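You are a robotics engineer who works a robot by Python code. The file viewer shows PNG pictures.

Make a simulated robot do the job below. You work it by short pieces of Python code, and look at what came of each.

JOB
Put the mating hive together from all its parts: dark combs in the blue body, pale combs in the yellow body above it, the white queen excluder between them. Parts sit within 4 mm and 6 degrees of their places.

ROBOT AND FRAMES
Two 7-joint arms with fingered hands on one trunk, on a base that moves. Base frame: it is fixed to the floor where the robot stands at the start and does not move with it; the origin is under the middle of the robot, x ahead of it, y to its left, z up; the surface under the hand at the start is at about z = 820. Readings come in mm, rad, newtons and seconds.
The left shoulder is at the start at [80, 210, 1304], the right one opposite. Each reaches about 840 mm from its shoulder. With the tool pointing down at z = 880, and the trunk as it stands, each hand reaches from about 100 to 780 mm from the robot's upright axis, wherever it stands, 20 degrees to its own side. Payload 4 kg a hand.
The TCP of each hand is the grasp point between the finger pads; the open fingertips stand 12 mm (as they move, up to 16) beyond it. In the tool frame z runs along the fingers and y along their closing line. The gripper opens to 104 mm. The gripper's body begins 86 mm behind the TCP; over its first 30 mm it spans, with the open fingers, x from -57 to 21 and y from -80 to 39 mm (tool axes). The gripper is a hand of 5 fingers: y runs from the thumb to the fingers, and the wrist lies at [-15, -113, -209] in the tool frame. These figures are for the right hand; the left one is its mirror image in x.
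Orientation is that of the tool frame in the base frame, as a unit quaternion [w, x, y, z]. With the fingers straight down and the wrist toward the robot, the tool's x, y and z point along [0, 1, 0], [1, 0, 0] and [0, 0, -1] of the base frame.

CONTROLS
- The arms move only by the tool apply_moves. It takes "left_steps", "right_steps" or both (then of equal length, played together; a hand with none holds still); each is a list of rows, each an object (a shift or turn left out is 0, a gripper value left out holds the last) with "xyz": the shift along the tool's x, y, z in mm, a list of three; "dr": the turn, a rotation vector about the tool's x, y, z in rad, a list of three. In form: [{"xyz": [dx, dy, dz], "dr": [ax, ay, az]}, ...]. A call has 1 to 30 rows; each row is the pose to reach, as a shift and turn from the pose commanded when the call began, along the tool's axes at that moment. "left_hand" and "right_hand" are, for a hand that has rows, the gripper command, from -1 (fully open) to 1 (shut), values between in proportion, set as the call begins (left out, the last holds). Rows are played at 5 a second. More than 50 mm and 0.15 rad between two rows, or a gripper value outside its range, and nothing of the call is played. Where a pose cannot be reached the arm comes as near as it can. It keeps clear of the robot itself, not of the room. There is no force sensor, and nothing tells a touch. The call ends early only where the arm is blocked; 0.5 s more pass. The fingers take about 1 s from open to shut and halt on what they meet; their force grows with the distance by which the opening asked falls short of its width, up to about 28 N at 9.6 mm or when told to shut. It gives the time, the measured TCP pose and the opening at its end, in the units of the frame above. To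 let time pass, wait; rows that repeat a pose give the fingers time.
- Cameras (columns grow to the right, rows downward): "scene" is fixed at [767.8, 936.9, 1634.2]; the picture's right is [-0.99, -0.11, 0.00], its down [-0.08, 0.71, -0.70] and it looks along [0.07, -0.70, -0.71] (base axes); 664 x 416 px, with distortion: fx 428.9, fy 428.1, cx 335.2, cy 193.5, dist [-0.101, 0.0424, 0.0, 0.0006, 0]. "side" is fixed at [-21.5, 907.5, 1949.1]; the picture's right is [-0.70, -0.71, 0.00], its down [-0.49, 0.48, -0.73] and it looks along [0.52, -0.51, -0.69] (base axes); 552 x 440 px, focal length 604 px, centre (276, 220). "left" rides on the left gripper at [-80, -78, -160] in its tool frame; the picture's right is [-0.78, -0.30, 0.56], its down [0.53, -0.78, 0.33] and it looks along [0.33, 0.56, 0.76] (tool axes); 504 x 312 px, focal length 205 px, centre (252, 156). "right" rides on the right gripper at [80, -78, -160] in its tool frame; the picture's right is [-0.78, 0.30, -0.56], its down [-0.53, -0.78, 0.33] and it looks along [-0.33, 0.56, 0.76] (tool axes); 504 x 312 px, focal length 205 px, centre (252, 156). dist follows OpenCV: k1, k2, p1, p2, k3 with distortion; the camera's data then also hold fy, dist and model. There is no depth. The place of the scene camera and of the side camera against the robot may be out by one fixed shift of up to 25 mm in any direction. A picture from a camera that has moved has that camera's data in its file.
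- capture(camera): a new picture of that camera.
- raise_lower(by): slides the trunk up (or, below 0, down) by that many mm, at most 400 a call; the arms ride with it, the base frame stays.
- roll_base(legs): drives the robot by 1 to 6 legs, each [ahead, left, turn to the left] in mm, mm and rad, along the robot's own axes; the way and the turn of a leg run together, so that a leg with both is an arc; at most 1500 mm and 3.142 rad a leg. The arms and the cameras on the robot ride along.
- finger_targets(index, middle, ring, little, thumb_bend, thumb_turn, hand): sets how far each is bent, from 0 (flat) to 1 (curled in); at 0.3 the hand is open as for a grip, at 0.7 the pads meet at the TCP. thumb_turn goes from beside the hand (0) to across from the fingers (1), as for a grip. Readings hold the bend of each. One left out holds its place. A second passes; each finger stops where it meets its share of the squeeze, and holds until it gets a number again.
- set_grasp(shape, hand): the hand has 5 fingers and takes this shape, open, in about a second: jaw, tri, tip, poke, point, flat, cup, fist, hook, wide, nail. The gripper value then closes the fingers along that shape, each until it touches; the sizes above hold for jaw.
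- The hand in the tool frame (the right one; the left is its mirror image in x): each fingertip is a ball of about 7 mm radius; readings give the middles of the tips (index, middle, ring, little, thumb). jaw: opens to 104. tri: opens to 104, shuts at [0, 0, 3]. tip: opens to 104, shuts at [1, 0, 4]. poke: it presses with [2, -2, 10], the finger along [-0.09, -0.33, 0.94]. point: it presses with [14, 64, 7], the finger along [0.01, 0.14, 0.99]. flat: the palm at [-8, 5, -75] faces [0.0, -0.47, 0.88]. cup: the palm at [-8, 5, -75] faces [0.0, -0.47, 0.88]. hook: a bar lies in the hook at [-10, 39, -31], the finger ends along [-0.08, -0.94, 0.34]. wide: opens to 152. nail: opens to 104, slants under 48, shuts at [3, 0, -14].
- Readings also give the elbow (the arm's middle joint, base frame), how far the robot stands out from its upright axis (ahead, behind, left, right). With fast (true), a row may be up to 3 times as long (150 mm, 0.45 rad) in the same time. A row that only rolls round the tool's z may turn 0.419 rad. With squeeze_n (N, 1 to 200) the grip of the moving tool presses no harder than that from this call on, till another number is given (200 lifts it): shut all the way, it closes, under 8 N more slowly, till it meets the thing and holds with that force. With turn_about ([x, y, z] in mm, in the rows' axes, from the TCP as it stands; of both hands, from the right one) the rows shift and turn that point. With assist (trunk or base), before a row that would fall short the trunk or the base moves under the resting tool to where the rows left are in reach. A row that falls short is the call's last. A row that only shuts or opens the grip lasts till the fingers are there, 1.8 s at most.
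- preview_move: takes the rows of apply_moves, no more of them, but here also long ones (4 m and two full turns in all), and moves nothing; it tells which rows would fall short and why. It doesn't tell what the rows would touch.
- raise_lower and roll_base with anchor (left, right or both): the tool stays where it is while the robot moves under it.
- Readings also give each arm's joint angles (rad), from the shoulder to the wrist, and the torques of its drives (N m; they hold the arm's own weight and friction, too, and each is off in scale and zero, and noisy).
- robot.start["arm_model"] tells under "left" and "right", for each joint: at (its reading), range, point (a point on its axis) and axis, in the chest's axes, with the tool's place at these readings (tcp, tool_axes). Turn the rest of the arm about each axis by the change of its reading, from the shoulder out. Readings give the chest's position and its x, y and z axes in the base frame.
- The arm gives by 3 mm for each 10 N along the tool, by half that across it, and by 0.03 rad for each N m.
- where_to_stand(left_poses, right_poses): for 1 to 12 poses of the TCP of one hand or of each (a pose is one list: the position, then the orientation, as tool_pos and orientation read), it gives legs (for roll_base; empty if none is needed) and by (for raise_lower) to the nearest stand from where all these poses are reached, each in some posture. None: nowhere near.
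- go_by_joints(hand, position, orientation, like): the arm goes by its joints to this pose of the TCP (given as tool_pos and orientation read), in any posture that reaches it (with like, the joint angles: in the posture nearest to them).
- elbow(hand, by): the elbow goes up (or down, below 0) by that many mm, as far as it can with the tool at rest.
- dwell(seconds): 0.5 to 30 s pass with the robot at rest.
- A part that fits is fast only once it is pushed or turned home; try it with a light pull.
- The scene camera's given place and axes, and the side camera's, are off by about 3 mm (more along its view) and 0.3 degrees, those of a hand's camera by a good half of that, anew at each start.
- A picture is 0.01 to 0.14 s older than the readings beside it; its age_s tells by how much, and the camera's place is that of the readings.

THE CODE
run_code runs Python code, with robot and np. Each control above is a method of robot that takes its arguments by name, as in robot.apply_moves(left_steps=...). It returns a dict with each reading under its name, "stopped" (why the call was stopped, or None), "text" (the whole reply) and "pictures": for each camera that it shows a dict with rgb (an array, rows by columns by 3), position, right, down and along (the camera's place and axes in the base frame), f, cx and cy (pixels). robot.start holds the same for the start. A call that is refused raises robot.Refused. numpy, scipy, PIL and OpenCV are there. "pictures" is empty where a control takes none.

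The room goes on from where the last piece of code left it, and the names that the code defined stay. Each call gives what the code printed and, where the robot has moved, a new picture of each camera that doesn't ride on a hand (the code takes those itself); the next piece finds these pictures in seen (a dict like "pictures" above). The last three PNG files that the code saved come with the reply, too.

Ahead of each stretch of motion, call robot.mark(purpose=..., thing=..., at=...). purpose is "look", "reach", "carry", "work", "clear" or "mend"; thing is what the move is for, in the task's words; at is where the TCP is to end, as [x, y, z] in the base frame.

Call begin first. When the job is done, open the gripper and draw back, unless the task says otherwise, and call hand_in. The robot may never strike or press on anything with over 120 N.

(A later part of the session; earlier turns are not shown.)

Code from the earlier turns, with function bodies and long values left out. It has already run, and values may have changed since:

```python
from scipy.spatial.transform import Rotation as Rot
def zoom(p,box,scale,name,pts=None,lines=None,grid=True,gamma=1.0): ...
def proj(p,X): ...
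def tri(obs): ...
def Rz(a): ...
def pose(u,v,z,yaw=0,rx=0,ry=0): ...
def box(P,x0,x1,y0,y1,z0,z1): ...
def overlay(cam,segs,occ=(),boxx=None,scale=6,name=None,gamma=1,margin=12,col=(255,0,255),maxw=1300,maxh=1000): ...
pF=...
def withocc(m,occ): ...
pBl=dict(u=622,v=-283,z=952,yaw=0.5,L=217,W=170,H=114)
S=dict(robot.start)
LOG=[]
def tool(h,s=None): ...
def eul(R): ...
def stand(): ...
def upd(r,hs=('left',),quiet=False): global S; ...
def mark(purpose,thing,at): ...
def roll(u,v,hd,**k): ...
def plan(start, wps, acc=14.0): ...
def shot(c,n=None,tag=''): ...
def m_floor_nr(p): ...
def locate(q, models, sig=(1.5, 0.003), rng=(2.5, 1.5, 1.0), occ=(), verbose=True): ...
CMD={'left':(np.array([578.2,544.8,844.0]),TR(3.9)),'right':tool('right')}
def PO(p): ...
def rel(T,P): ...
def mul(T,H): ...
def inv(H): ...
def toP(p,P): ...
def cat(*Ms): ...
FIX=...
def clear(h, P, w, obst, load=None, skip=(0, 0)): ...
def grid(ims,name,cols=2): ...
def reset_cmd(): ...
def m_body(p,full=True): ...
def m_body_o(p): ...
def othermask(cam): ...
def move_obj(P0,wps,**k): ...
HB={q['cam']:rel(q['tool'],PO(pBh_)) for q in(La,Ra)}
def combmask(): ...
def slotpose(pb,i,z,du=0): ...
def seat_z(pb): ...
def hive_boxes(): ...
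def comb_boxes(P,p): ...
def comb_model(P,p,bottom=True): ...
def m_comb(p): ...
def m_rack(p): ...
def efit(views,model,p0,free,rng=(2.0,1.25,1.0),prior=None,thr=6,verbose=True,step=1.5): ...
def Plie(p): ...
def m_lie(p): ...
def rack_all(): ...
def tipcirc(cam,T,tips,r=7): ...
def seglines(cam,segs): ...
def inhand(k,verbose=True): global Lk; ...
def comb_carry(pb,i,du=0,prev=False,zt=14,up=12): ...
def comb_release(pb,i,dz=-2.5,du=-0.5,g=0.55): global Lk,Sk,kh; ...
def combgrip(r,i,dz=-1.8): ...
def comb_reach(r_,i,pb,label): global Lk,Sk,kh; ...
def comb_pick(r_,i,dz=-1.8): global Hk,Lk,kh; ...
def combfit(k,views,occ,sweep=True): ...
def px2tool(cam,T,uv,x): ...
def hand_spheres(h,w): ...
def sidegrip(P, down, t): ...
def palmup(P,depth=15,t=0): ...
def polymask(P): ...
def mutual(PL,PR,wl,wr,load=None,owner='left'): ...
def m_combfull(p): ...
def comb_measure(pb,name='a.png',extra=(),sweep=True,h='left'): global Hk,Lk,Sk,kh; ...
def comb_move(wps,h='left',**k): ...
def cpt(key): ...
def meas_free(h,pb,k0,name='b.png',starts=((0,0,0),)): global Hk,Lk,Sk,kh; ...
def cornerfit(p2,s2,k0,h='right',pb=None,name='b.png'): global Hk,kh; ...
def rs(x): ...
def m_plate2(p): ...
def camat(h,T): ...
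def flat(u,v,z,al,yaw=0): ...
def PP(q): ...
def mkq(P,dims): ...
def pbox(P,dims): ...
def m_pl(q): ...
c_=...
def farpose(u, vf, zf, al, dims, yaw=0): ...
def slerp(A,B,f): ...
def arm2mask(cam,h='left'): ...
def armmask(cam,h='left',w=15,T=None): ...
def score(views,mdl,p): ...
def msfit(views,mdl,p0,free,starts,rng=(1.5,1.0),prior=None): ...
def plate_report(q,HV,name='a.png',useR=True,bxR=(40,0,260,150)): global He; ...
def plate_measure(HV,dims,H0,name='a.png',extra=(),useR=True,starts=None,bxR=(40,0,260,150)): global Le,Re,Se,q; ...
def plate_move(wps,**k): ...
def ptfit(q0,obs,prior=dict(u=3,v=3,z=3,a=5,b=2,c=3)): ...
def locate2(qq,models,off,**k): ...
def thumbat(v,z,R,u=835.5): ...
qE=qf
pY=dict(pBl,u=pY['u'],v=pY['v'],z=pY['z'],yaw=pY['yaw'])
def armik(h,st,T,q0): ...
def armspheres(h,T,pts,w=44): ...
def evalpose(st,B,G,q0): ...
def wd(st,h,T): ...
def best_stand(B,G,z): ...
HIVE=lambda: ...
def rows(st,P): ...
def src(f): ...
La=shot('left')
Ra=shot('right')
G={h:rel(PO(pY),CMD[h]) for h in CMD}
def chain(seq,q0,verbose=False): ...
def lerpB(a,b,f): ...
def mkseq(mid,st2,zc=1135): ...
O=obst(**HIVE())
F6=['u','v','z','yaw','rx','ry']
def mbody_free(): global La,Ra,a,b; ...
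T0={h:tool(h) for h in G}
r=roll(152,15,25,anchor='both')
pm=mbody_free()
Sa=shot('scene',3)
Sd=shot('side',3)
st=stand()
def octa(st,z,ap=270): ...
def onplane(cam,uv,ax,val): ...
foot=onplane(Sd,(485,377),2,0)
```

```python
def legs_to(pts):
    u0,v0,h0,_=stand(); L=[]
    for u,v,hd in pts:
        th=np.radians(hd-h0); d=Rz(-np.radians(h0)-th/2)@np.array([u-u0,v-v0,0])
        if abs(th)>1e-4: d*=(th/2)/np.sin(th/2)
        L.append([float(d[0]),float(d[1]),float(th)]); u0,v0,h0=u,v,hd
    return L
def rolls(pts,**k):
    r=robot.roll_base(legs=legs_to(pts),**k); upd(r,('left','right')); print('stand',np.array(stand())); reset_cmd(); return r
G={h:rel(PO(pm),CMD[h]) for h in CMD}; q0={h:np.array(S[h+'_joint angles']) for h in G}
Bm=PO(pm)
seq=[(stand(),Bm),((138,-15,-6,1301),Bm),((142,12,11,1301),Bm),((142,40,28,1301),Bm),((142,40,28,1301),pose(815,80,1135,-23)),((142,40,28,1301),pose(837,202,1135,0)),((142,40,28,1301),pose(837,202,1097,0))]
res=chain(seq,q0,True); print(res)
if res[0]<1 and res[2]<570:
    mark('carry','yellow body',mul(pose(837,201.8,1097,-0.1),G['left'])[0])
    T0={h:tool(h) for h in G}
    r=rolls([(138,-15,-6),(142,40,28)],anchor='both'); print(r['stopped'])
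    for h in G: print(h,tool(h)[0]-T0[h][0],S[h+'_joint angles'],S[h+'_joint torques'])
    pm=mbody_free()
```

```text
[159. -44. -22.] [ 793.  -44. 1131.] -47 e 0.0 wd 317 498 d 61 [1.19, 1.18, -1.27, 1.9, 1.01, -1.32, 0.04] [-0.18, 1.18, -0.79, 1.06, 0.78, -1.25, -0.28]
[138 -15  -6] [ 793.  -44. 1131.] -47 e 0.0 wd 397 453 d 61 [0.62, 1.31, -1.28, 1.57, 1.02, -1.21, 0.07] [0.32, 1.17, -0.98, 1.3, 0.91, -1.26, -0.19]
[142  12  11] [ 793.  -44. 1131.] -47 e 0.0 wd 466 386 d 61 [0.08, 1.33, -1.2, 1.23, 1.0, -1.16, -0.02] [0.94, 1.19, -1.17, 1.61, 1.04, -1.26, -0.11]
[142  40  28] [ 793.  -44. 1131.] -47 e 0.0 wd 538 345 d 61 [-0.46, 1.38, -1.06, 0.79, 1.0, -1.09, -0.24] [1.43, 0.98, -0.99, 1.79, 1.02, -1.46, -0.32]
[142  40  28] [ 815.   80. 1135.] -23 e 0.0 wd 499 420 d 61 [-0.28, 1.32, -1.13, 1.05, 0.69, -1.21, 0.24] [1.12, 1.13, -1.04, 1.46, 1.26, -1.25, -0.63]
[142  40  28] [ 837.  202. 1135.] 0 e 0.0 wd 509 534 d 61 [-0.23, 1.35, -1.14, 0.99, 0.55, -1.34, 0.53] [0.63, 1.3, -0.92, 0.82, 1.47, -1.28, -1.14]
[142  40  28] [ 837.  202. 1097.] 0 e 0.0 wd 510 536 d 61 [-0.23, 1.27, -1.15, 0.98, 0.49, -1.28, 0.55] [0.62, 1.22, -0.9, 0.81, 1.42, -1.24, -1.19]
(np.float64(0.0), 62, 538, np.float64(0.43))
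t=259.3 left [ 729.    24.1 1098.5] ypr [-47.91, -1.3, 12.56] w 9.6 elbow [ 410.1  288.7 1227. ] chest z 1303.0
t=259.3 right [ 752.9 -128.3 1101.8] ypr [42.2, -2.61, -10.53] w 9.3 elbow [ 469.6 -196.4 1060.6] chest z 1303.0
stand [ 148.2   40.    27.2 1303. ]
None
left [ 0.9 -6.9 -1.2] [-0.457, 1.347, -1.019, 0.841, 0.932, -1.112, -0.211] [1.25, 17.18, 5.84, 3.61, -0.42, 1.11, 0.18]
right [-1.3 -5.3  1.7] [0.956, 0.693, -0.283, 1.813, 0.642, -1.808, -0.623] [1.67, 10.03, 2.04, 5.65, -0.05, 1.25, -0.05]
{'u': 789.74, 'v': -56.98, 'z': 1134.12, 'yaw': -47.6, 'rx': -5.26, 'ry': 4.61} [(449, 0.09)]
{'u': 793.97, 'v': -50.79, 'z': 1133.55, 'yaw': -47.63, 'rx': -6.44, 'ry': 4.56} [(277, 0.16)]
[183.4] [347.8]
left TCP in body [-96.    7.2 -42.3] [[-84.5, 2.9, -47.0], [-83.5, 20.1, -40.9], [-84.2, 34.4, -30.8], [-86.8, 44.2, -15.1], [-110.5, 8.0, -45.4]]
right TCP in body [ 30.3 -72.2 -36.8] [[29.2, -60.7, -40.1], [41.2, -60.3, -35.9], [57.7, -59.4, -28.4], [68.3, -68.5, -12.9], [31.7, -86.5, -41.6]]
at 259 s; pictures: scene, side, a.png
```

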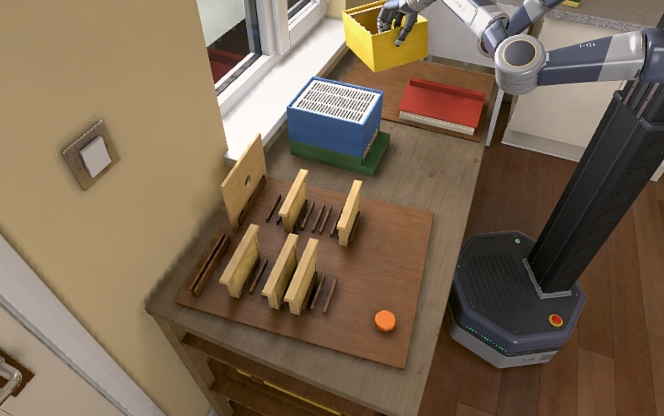

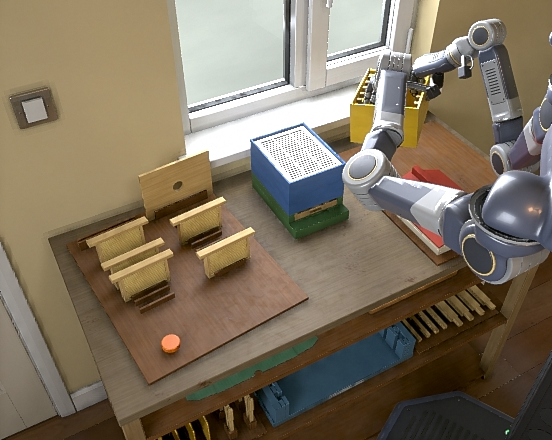

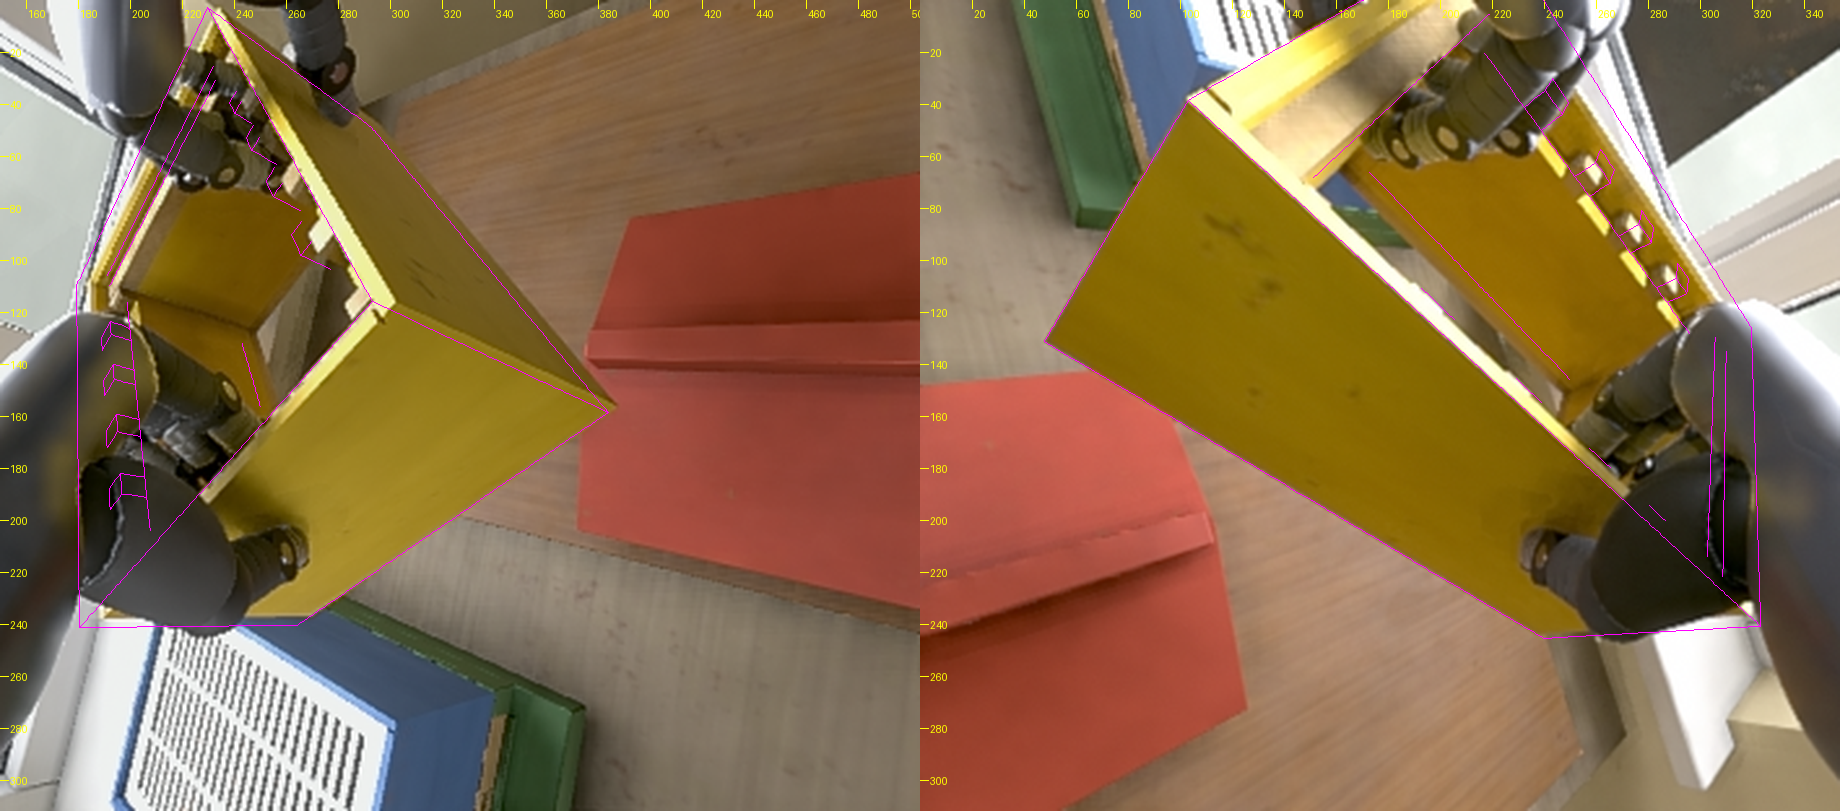

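```python
from scipy.optimize import least_squares
def cfit(obs,p0):
    L,W,H=p0['L']/2,p0['W']/2,p0['H']
    def rs(x):
        P=PO(dict(p0,**dict(zip(F6,x)))); return np.concatenate([proj(c,(P[0]+P[1]@np.array([sx*L,sy*W,-sz*H]))[None])[0]-uv for c,(sx,sy,sz),uv in obs])
    s_=least_squares(rs,[p0[k] for k in F6]); print(np.round(s_.x,2),np.round(s_.fun,1)); return dict(p0,**dict(zip(F6,map(float,s_.x))))
a=cfit([(La,(-1,-1,0),(301.9,118.1)),(La,(-1,-1,1),(386.9,155.8)),(La,(1,-1,0),(234.6,2.3)),(La,(1,1,0),(184.6,108.5)),(La,(-1,1,0),(189.6,237)),(La,(-1,1,1),(269,237))],pm)
a=efit([La],m_body,a,F6,rng=(2,1.5,1,1))
b=efit([Ra],m_body,dict(a,u=a['u']-2,v=a['v']),F6,rng=(3,2,1.5,1,1))
def body_show():
    print(score([La],m_body,a),score([Ra],m_body,b))
    HB['left']=rel(La['tool'],PO(a)); HB['right']=rel(Ra['tool'],PO(b))
    grid([overlay(La,*m_body(a),boxx=(150,0,504,312),scale=2.6,gamma=.8),overlay(Ra,*m_body(b),boxx=(0,0,354,312),scale=2.6,gamma=.8)],'a.png')
    for h,p,q_ in(('left',a,La),('right',b,Ra)):
        T=q_['tool']; print(h,'TCP in body',rel(PO(p),T)[0],[rel(PO(p),(T[0]+T[1]@t,np.eye(3)))[0].round(1).tolist() for t in S[h+'_fingertips']])
body_show()
```

```text
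[ 793.8  -54.2 1126.3  -48.2   -7.     3.9] [-0.1 -0.4  0.2  0.9 -0.1  0.3 -0.4 -0.1 -0.1  0.2  0.5 -1. ]
{'u': 792.74, 'v': -53.77, 'z': 1128.05, 'yaw': -47.86, 'rx': -6.75, 'ry': 3.87} [(505, 0.08)]
{'u': 791.13, 'v': -53.35, 'z': 1128.17, 'yaw': -47.86, 'rx': -6.6, 'ry': 3.92} [(522, 0.09)]
[408.5] [365.7]
left TCP in body [-98.3   9.2 -35.4] [[-86.8, 5.0, -40.3], [-85.8, 22.1, -34.2], [-86.4, 36.3, -23.9], [-88.9, 46.0, -8.2], [-112.8, 9.9, -38.3]]
right TCP in body [ 31.6 -75.3 -33.1] [[30.4, -63.8, -36.2], [42.4, -63.4, -32.1], [59.1, -62.5, -24.8], [69.8, -71.9, -9.6], [33.0, -89.4, -38.3]]
at 259 s; pictures: a.png
```

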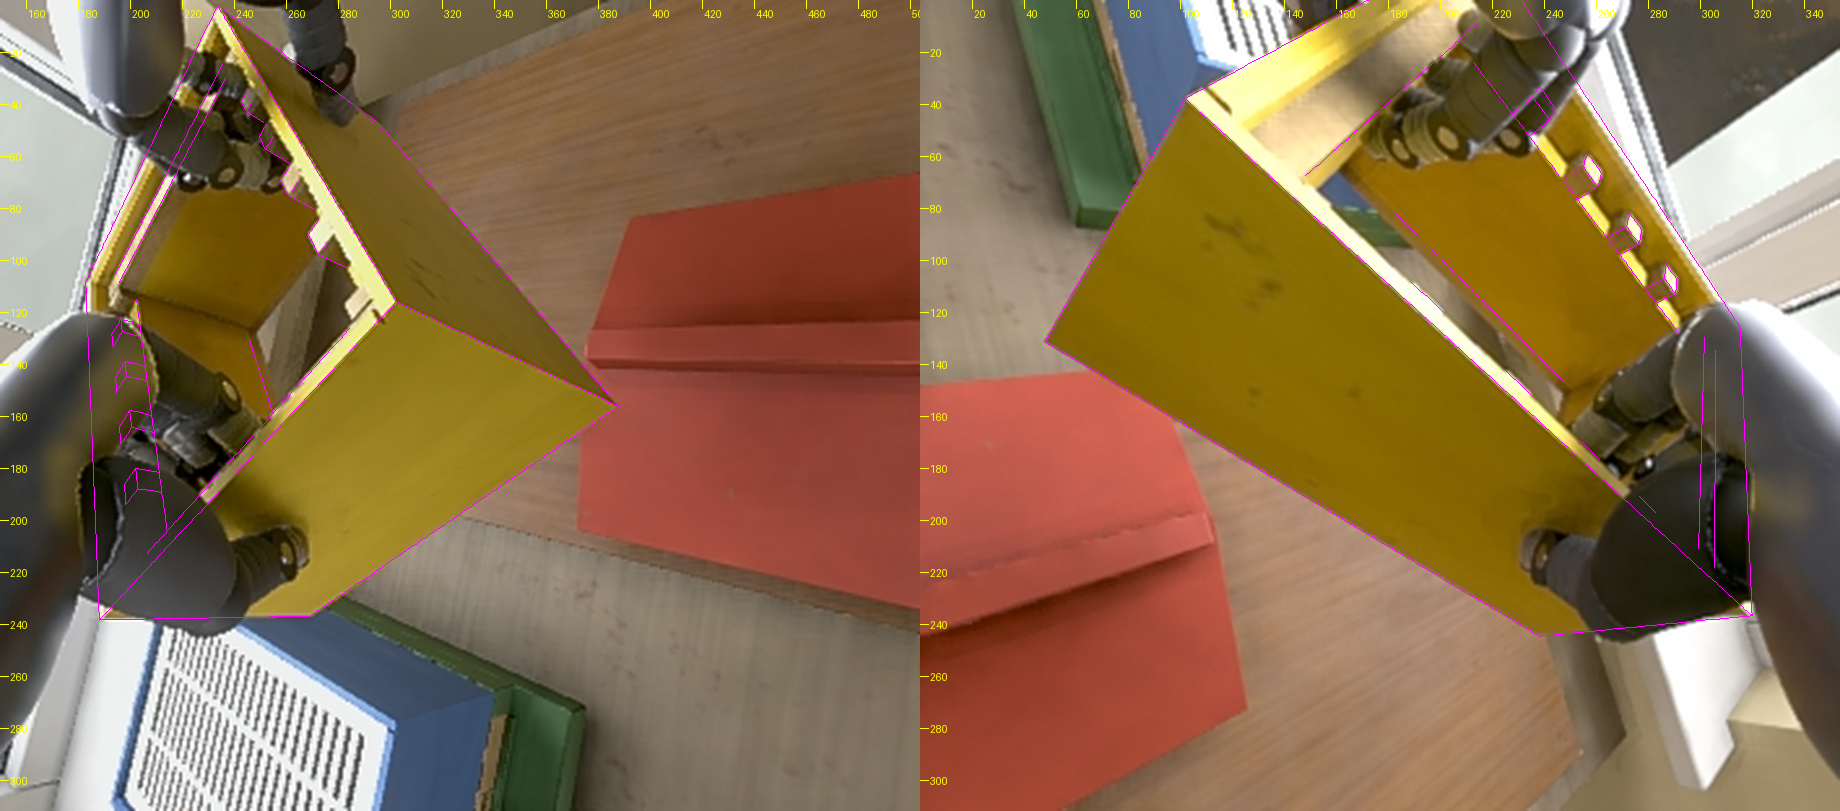

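```python
pm={k:(a[k]+b[k])/2 for k in a}; Pm=PO(pm)
G={h:rel(Pm,CMD[h]) for h in CMD}; q0={h:np.array(S[h+'_joint angles']) for h in G}
st=stand()
wp=[(*pose(812,50,1142,-28,0.5,-0.3),30,50),(*pose(836,196,1138,-1,1.0,-0.6),30,12),(*pose(837,201.8,1125,-0.1,1.0,-0.6),12)]
res=chain([(st,Pm)]+[(st,w_[:2]) for w_ in wp]+[(st,pose(837,202,1097,0))],q0,True); print(res)
P=plan(Pm,wp)
load={h:[box(inv(G[h]),-109,109,-86,86,-119,0)] for h in G}
for h in G: clear(h,[mul(p,G[h]) for p in P],14,O,load=load[h] if h=='left' else None)
move_obj(Pm,wp,prev=True);
```

```text
[148.  40.  27.] [ 792.  -54. 1128.] -48 e 0.0 wd 531 340 d 60 [-0.46, 1.33, -0.99, 0.84, 0.91, -1.12, -0.22] [1.33, 0.86, -0.82, 1.81, 0.92, -1.58, -0.39]
[148.  40.  27.] [ 812.   50. 1142.] -28 e 0.0 wd 485 386 d 60 [-0.28, 1.27, -1.1, 1.13, 0.58, -1.2, 0.22] [1.17, 0.97, -0.92, 1.61, 1.12, -1.3, -0.61]
[148.  40.  27.] [ 836.  196. 1138.] -1 e 0.0 wd 492 515 d 60 [-0.21, 1.29, -1.14, 1.09, 0.41, -1.38, 0.56] [0.67, 1.22, -0.88, 0.95, 1.45, -1.23, -1.13]
[148.  40.  27.] [ 837.  202. 1125.] 0 e 0.0 wd 494 521 d 60 [-0.2, 1.27, -1.15, 1.08, 0.39, -1.37, 0.58] [0.65, 1.2, -0.87, 0.91, 1.44, -1.22, -1.17]
[148.  40.  27.] [ 837.  202. 1097.] 0 e 0.0 wd 497 525 d 60 [-0.2, 1.23, -1.16, 1.06, 0.38, -1.32, 0.59] [0.63, 1.16, -0.87, 0.88, 1.42, -1.2, -1.21]
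(np.float64(0.0), 60, 532, np.float64(0.43))
12 rows; clearance: {('blue', 'load'): (15.4, 11), ('combs', 'load'): (31.7, 11), ('excl', 'load'): (23.1, 11)}
12 rows; clearance: {}
12 rows; every row is in reach
left fingertips at the last pose, as now bent (base frame): [[779.0, -1.0, 1085.0], [784.0, 15.0, 1091.0], [788.0, 29.0, 1101.0], [787.0, 40.0, 1117.0], [755.0, 11.0, 1086.0]]
right fingertips at the last pose, as now bent (base frame): [[870.0, -99.0, 1087.0], [884.0, -103.0, 1091.0], [899.0, -107.0, 1098.0], [907.0, -119.0, 1114.0], [867.0, -125.0, 1085.0]]
at 259 s; pictures: scene, side
```

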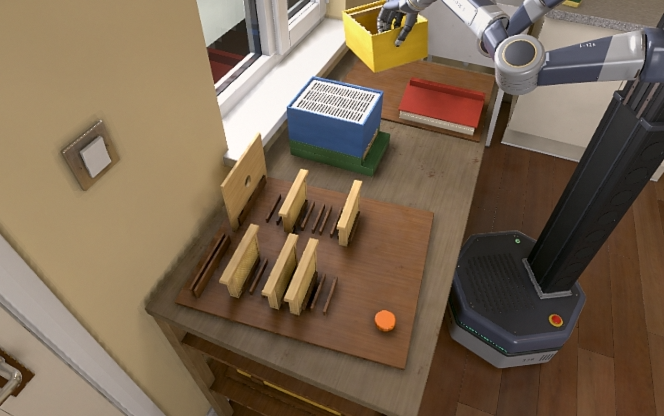

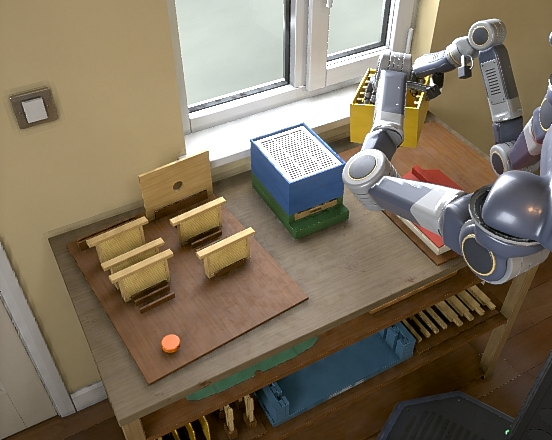

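```python
wp[-1]=(*pose(837,201.8,1130,-0.1,1.0,-0.6),12); wp[1]=(*pose(835,192,1141,-1.5,1.0,-0.6),30,12)
move_obj(Pm,wp,free=False)
def rotline(P,deg,A=(-99,9,-38),B=(32,-76,-38)):
    A=np.array(A,float);B=np.array(B,float); ax=(B-A)/np.linalg.norm(B-A); R=Rot.from_rotvec(-np.radians(deg)*ax).as_matrix()
    return mul(P,(A-R@A,R))
def mbody2(sags=(-1,0,1,2,3,4.5)):
    global La,Ra,Sa,a,b
    La=shot('left'); Ra=shot('right'); Sa=shot('scene',4); La['mask']=othermask('left'); Ra['mask']=othermask('right'); La['tool']=tool('left'); Ra['tool']=tool('right')
    out=[]
    for q_,h in((La,'left'),(Ra,'right')):
        c=[toP(pY,rotline(mul(tool(h),HB[h]),s_)) for s_ in sags]
        c=[efit([q_],m_body,p_,F6,rng=(2,1.25,1),verbose=False) for p_ in c]; sc=[score([q_],m_body,p_).sum() for p_ in c]
        print(h,np.round(sc)); out.append(efit([q_],m_body,c[int(np.argmax(sc))],F6,rng=(1,1)))
    a,b=out; body_show()
mbody2()
```

```text
t=262.0 left [ 739.6  211.  1095.4] ypr [-0.68, -5.64, 20.17] w 9.0 elbow [ 393.2  356.  1209.5] chest z 1299.7
t=262.0 right [ 868.3  126.4 1092.8] ypr [90.36, -9.97, -14.96] w 9.3 elbow [ 571.1 -109.1 1142.8] chest z 1299.7
left [254. 269. 344. 342. 259. 215.]
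{'u': 839.01, 'v': 203.97, 'z': 1128.23, 'yaw': 0.06, 'rx': -0.02, 'ry': 1.05} [(471, 0.13)]
right [233. 234. 222. 266. 269. 255.]
{'u': 839.77, 'v': 201.2, 'z': 1125.77, 'yaw': 0.46, 'rx': -2.09, 'ry': 1.5} [(425, 0.11)]
[351.] [293.8]
left TCP in body [-98.8   7.1 -34.6] [[-85.6, 2.8, -39.2], [-85.1, 20.1, -32.9], [-86.2, 33.8, -22.5], [-90.2, 43.6, -6.6], [-113.6, 8.3, -38.1]]
right TCP in body [ 28.8 -73.8 -34.9] [[27.8, -62.1, -37.4], [39.6, -62.0, -33.0], [56.0, -61.7, -25.1], [66.2, -72.0, -10.0], [30.3, -87.7, -40.8]]
at 262 s; pictures: scene, side, a.png
```

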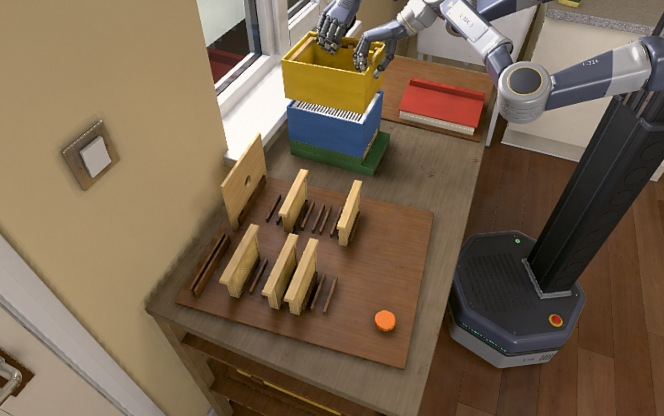

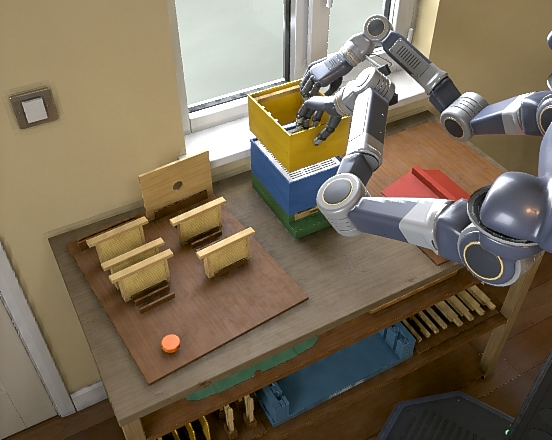

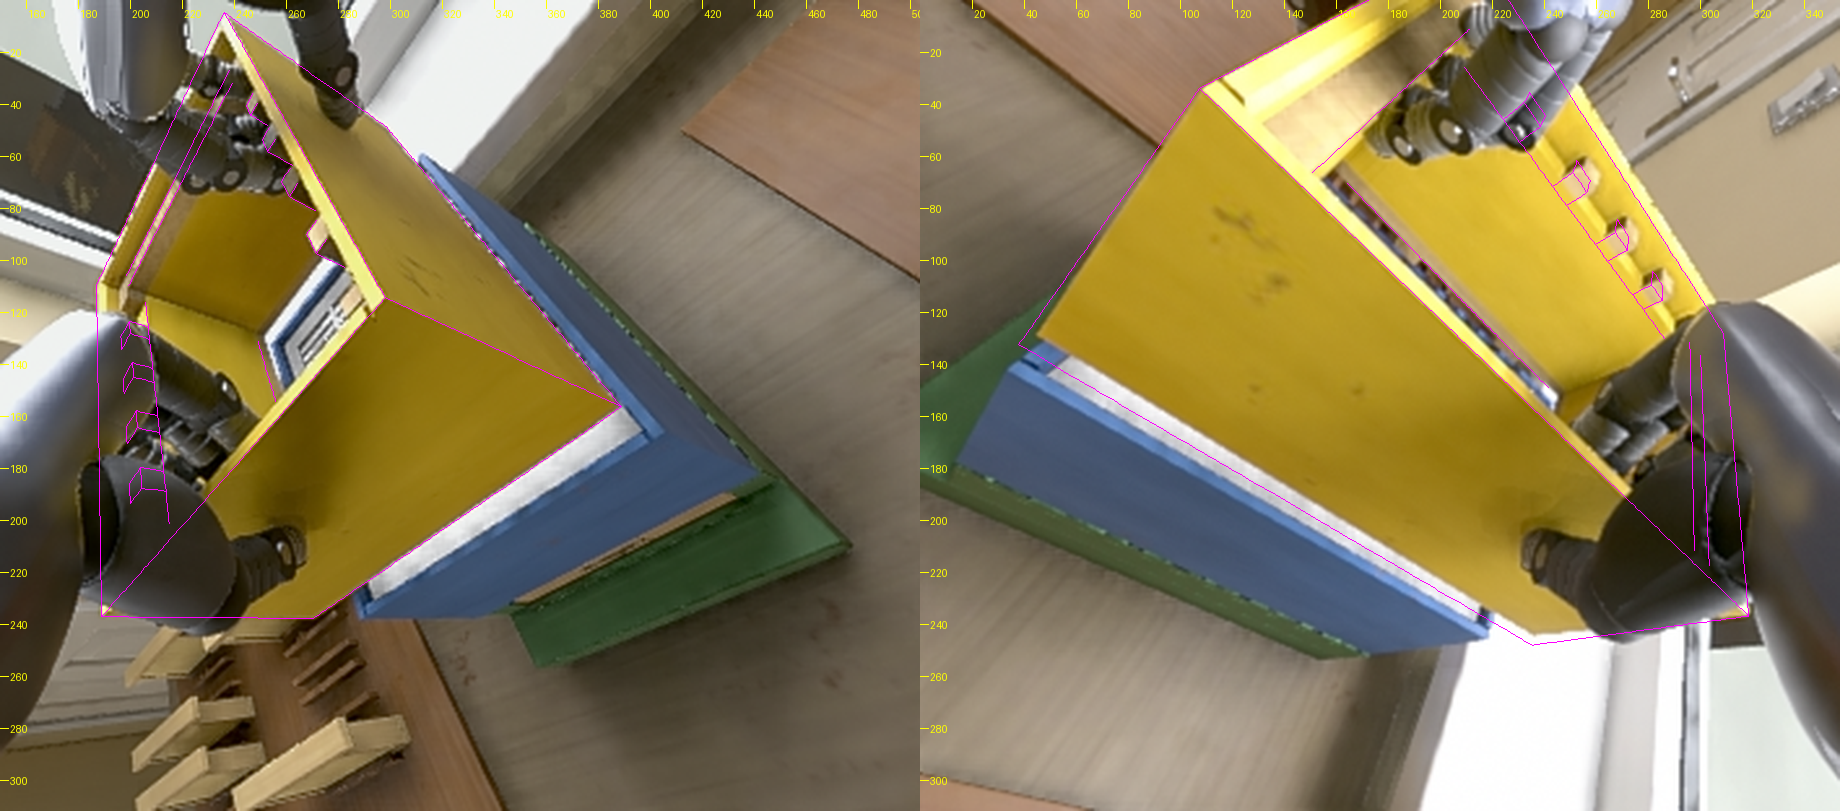

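```python
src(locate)
UND=[m_body(pBl),m_floor_nr(pF)]
def body_rel():
    global a,b,c_,Sd
    p=a
    for q in(La,Ra):
        h=q['cam']; occ=m_body(p)[1]+[box(PO(p),-103,103,-79,79,-117,-100)]+m_pl(qE)[1]
        locate(q,UND,occ=occ,sig=(2,0.003),rng=(3,2,1,1))
    a=efit([La],m_body,toP(pY,mul(La['tool'],HB['left'])),F6,rng=(1.5,1,1))
    b=efit([Ra],m_body,a,F6,rng=(2,1.5,1,1))
    HB['left']=rel(La['tool'],PO(a)); HB['right']=rel(Ra['tool'],PO(b))
    U=cat(*UND)
    grid([overlay(La,*cat(m_body(a),U),boxx=(150,0,504,312),scale=2.6,gamma=.8),overlay(Ra,*cat(m_body(b),U),boxx=(0,0,354,312),scale=2.6,gamma=.8)],'a.png')
    Sd=shot('side',4); pm={k:(a[k]+b[k])/2 for k in a}
    grid([overlay(Sa,*cat(m_body_o(pm),m_body_o(pBl)),boxx=(272,20,402,170),scale=7,gamma=.8),overlay(Sd,*cat(m_body_o(pm),m_body_o(pBl)),boxx=(235,75,365,225),scale=7,gamma=.8)],'b.png')
    for p in(a,b):
        P=PO(p); print('tongue corners rel. to recess',[((P[0]+P[1]@[sx*102,sy*79,-118])-(PO(pBl)[0]+PO(pBl)[1]@[sx*102,sy*79,0])).round(1).tolist() for sx,sy in((1,1),(1,-1),(-1,1),(-1,-1))])
    return pm
pm=body_rel()
```

```text
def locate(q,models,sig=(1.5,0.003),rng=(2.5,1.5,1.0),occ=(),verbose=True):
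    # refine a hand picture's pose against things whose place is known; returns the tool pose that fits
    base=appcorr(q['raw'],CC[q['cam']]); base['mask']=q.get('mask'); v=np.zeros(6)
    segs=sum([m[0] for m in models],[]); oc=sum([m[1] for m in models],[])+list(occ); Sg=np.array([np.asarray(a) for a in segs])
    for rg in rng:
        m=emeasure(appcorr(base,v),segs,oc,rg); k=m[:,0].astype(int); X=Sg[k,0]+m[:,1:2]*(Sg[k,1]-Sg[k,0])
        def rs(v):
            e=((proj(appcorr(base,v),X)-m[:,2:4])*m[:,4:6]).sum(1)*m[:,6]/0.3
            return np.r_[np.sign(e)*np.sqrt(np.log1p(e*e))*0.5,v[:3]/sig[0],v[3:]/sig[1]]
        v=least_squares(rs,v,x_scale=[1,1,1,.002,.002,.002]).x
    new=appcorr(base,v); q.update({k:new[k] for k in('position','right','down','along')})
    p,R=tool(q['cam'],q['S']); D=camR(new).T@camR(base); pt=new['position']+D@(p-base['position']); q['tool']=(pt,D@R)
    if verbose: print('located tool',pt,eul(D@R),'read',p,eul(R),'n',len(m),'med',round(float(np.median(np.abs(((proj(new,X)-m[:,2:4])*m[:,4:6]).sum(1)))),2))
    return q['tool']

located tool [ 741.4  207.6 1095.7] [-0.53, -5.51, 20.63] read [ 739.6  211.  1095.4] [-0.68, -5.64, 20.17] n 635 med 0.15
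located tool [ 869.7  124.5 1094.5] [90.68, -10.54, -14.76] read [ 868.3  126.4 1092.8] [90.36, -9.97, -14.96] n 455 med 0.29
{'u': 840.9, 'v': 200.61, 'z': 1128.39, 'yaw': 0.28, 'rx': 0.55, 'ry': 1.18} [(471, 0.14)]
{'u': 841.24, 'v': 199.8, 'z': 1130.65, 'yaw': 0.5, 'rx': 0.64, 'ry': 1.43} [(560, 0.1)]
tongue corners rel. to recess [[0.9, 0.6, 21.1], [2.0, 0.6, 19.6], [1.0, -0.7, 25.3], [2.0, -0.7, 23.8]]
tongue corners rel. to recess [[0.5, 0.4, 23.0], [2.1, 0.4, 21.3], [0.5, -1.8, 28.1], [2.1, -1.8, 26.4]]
at 262 s; pictures: a.png, b.png
```

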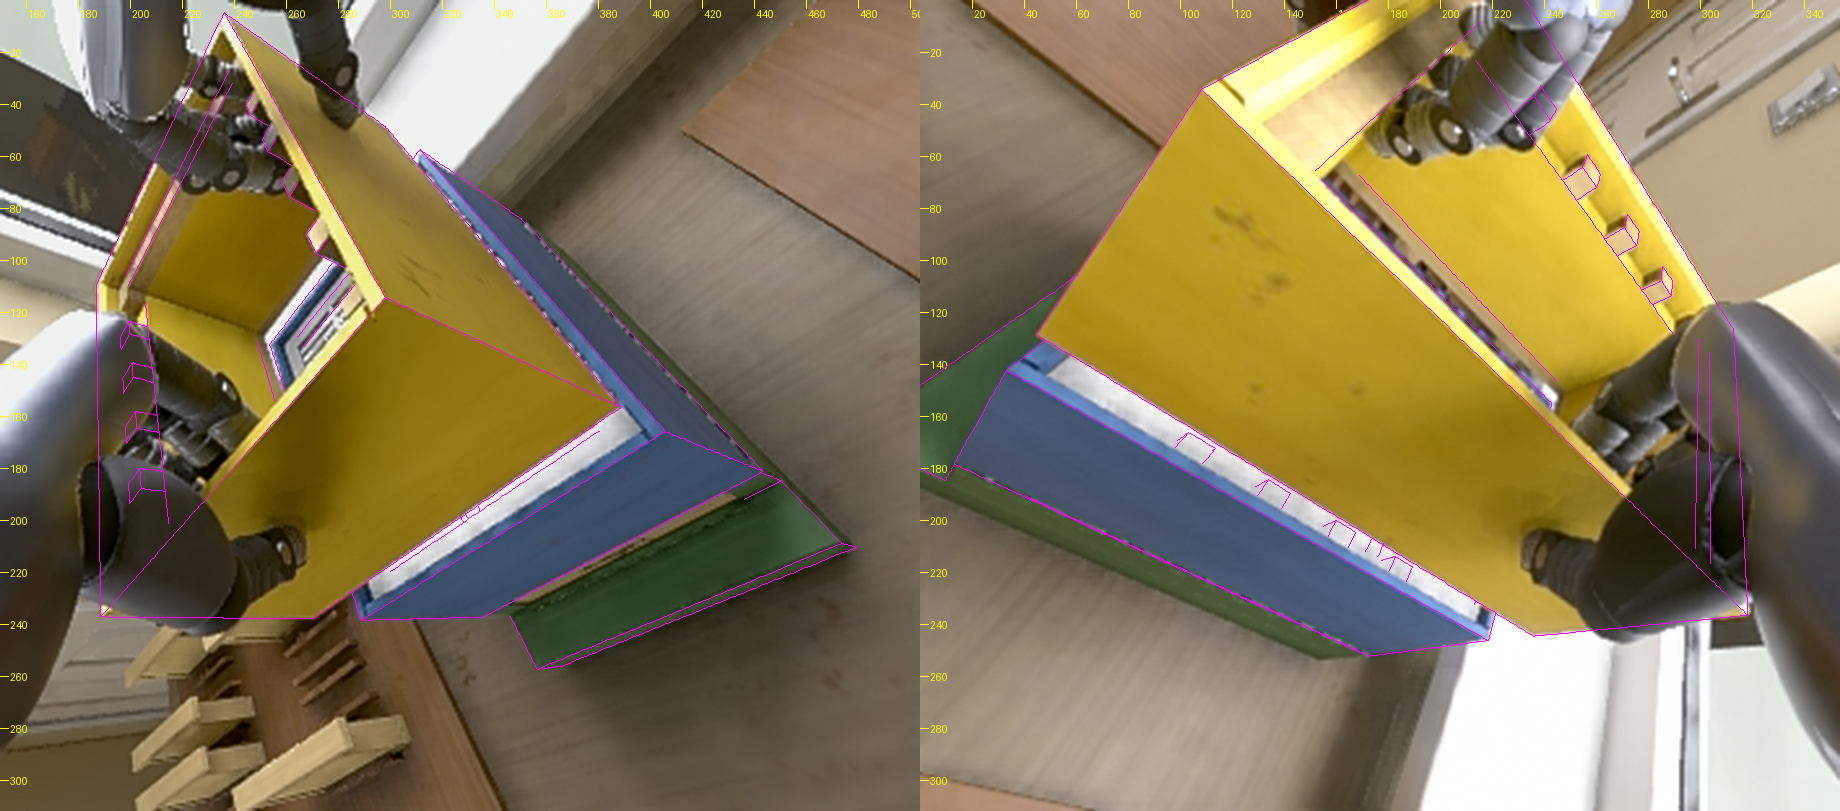

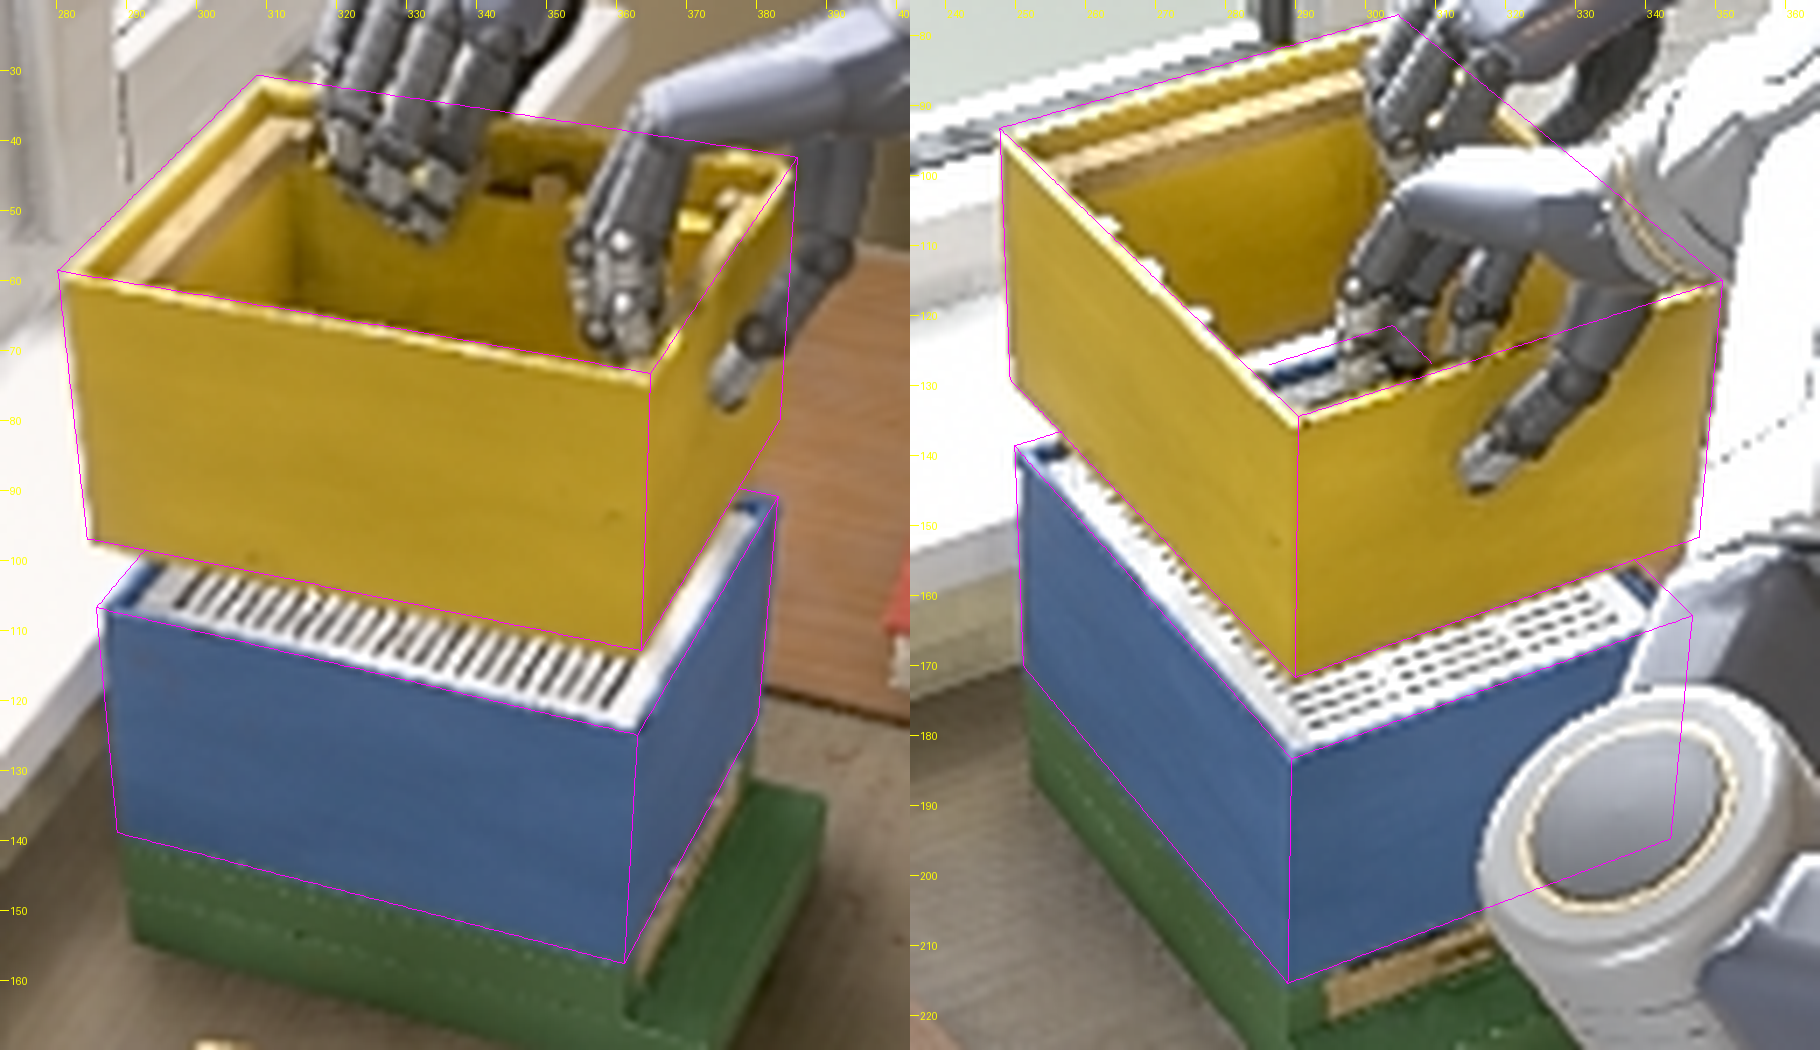

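```python
UND=[m_body_o(pBl),m_floor_nr(pF)]
def mslocate(q,models,occ,offs,sig=(3,0.004),rng=(1.5,1.0,1.0)):
    raw=q['raw']; best=[]; M=(sum([m[0] for m in models],[]),sum([m[1] for m in models],[])+list(occ))
    for off in offs:
        qq=dict(q); qq['raw']=dict(raw,position=raw['position']+np.array(off,float))
        locate(qq,models,verbose=False,occ=occ,sig=sig,rng=rng); qq['raw']=raw; qq['tool']=(qq['tool'][0]+np.array(off,float),qq['tool'][1])
        best.append((float(score([qq],lambda _:M,None).sum()),qq))
    best.sort(key=lambda t:-t[0]); p,R=tool(q['cam'],q['S'])
    for sc,qq in best[:3]: print(q['cam'],round(sc),'loc-read',(qq['tool'][0]-p).round(1),np.round(np.array(eul(qq['tool'][1]))-eul(R),2))
    q.update(best[0][1]); return q['tool']
offs=[(x,y,z) for x in(-2.5,0,2.5) for y in(-2.5,0,2.5) for z in(-2,1)]
def body_rel(offs=offs):
    global a,b,c_,Sd
    for q in(La,Ra):
        h=q['cam']; p=toP(pY,mul(tool(h),HB[h])); occ=m_body(p)[1]+[box(PO(p),-103,103,-79,79,-117,-100)]+m_pl(qE)[1]
        mslocate(q,UND,occ,offs)
    a=efit([La],m_body,toP(pY,mul(La['tool'],HB['left'])),F6,rng=(1,1))
    b=efit([Ra],m_body,toP(pY,mul(Ra['tool'],HB['right'])),F6,rng=(1,1))
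    HB['left']=rel(La['tool'],PO(a)); HB['right']=rel(Ra['tool'],PO(b))
    U=cat(*UND)
    grid([overlay(La,*cat(m_body(a),U),boxx=(270,40,490,270),scale=4.2,gamma=.8),overlay(Ra,*cat(m_body(b),U),boxx=(0,60,240,270),scale=4.2,gamma=.8)],'a.png')
    Sd=shot('side',4); pm={k:(a[k]+b[k])/2 for k in a}
    for q in(Sa,Sd):
        q['mask']=None
    bl=efit([Sa,Sd],withocc(m_body_o,m_body(pm)[1]),pBl,['u','v','z','yaw'],rng=(1.5,1,1))
    ye=efit([Sa,Sd],m_body_o,pm,F6,rng=(1.5,1,1))
    grid([overlay(Sa,*cat(m_body_o(ye),m_body_o(bl)),boxx=(272,20,402,170),scale=7,gamma=.8),overlay(Sd,*cat(m_body_o(ye),m_body_o(bl)),boxx=(235,75,365,225),scale=7,gamma=.8)],'b.png')
    for p,pb in((a,pBl),(b,pBl),(ye,bl)):
        P=PO(p); print('tongue corners rel. to recess',[((P[0]+P[1]@[sx*102,sy*79,-118])-(PO(pb)[0]+PO(pb)[1]@[sx*102,sy*79,0])).round(1).tolist() for sx,sy in((1,1),(1,-1),(-1,1),(-1,-1))])
    return pm
pm=body_rel()
```

```text
left 442 loc-read [ 2.1 -3.5 -0.2] [0.2 0.2 0.5]
left 442 loc-read [ 2.1 -3.5 -0.1] [0.2 0.2 0.5]
left 441 loc-read [ 2.1 -3.5 -0.2] [0.2 0.2 0.5]
right 304 loc-read [ 1.8 -2.6  2.5] [ 0.4 -0.8  0.3]
right 297 loc-read [ 1.8 -1.1  1.7] [ 0.3 -0.1  0.3]
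right 297 loc-read [ 1.5 -0.9  1.5] [ 0.3 -0.1  0.2]
{'u': 841.22, 'v': 200.57, 'z': 1127.78, 'yaw': 0.32, 'rx': 0.62, 'ry': 1.23} [(470, 0.14)]
{'u': 841.63, 'v': 198.9, 'z': 1131.86, 'yaw': 0.58, 'rx': 0.85, 'ry': 1.54} [(560, 0.1)]
{'u': 835.26, 'v': 203.15, 'z': 990.67, 'yaw': -0.21} [(186, 0.26), (193, 0.4)]
{'u': 839.01, 'v': 200.93, 'z': 1128.81, 'yaw': 0.34, 'rx': 1.08, 'ry': 0.99} [(267, 0.17), (269, 0.29)]
tongue corners rel. to recess [[1.1, 0.8, 20.5], [2.2, 0.8, 18.8], [1.1, -0.7, 24.9], [2.3, -0.7, 23.2]]
tongue corners rel. to recess [[0.5, 0.0, 24.3], [2.3, 0.0, 22.0], [0.6, -2.4, 29.8], [2.4, -2.4, 27.5]]
tongue corners rel. to recess [[0.9, 1.0, 19.9], [2.4, 1.0, 16.9], [1.0, -1.0, 23.4], [2.4, -1.0, 20.5]]
at 262 s; pictures: b.png
```

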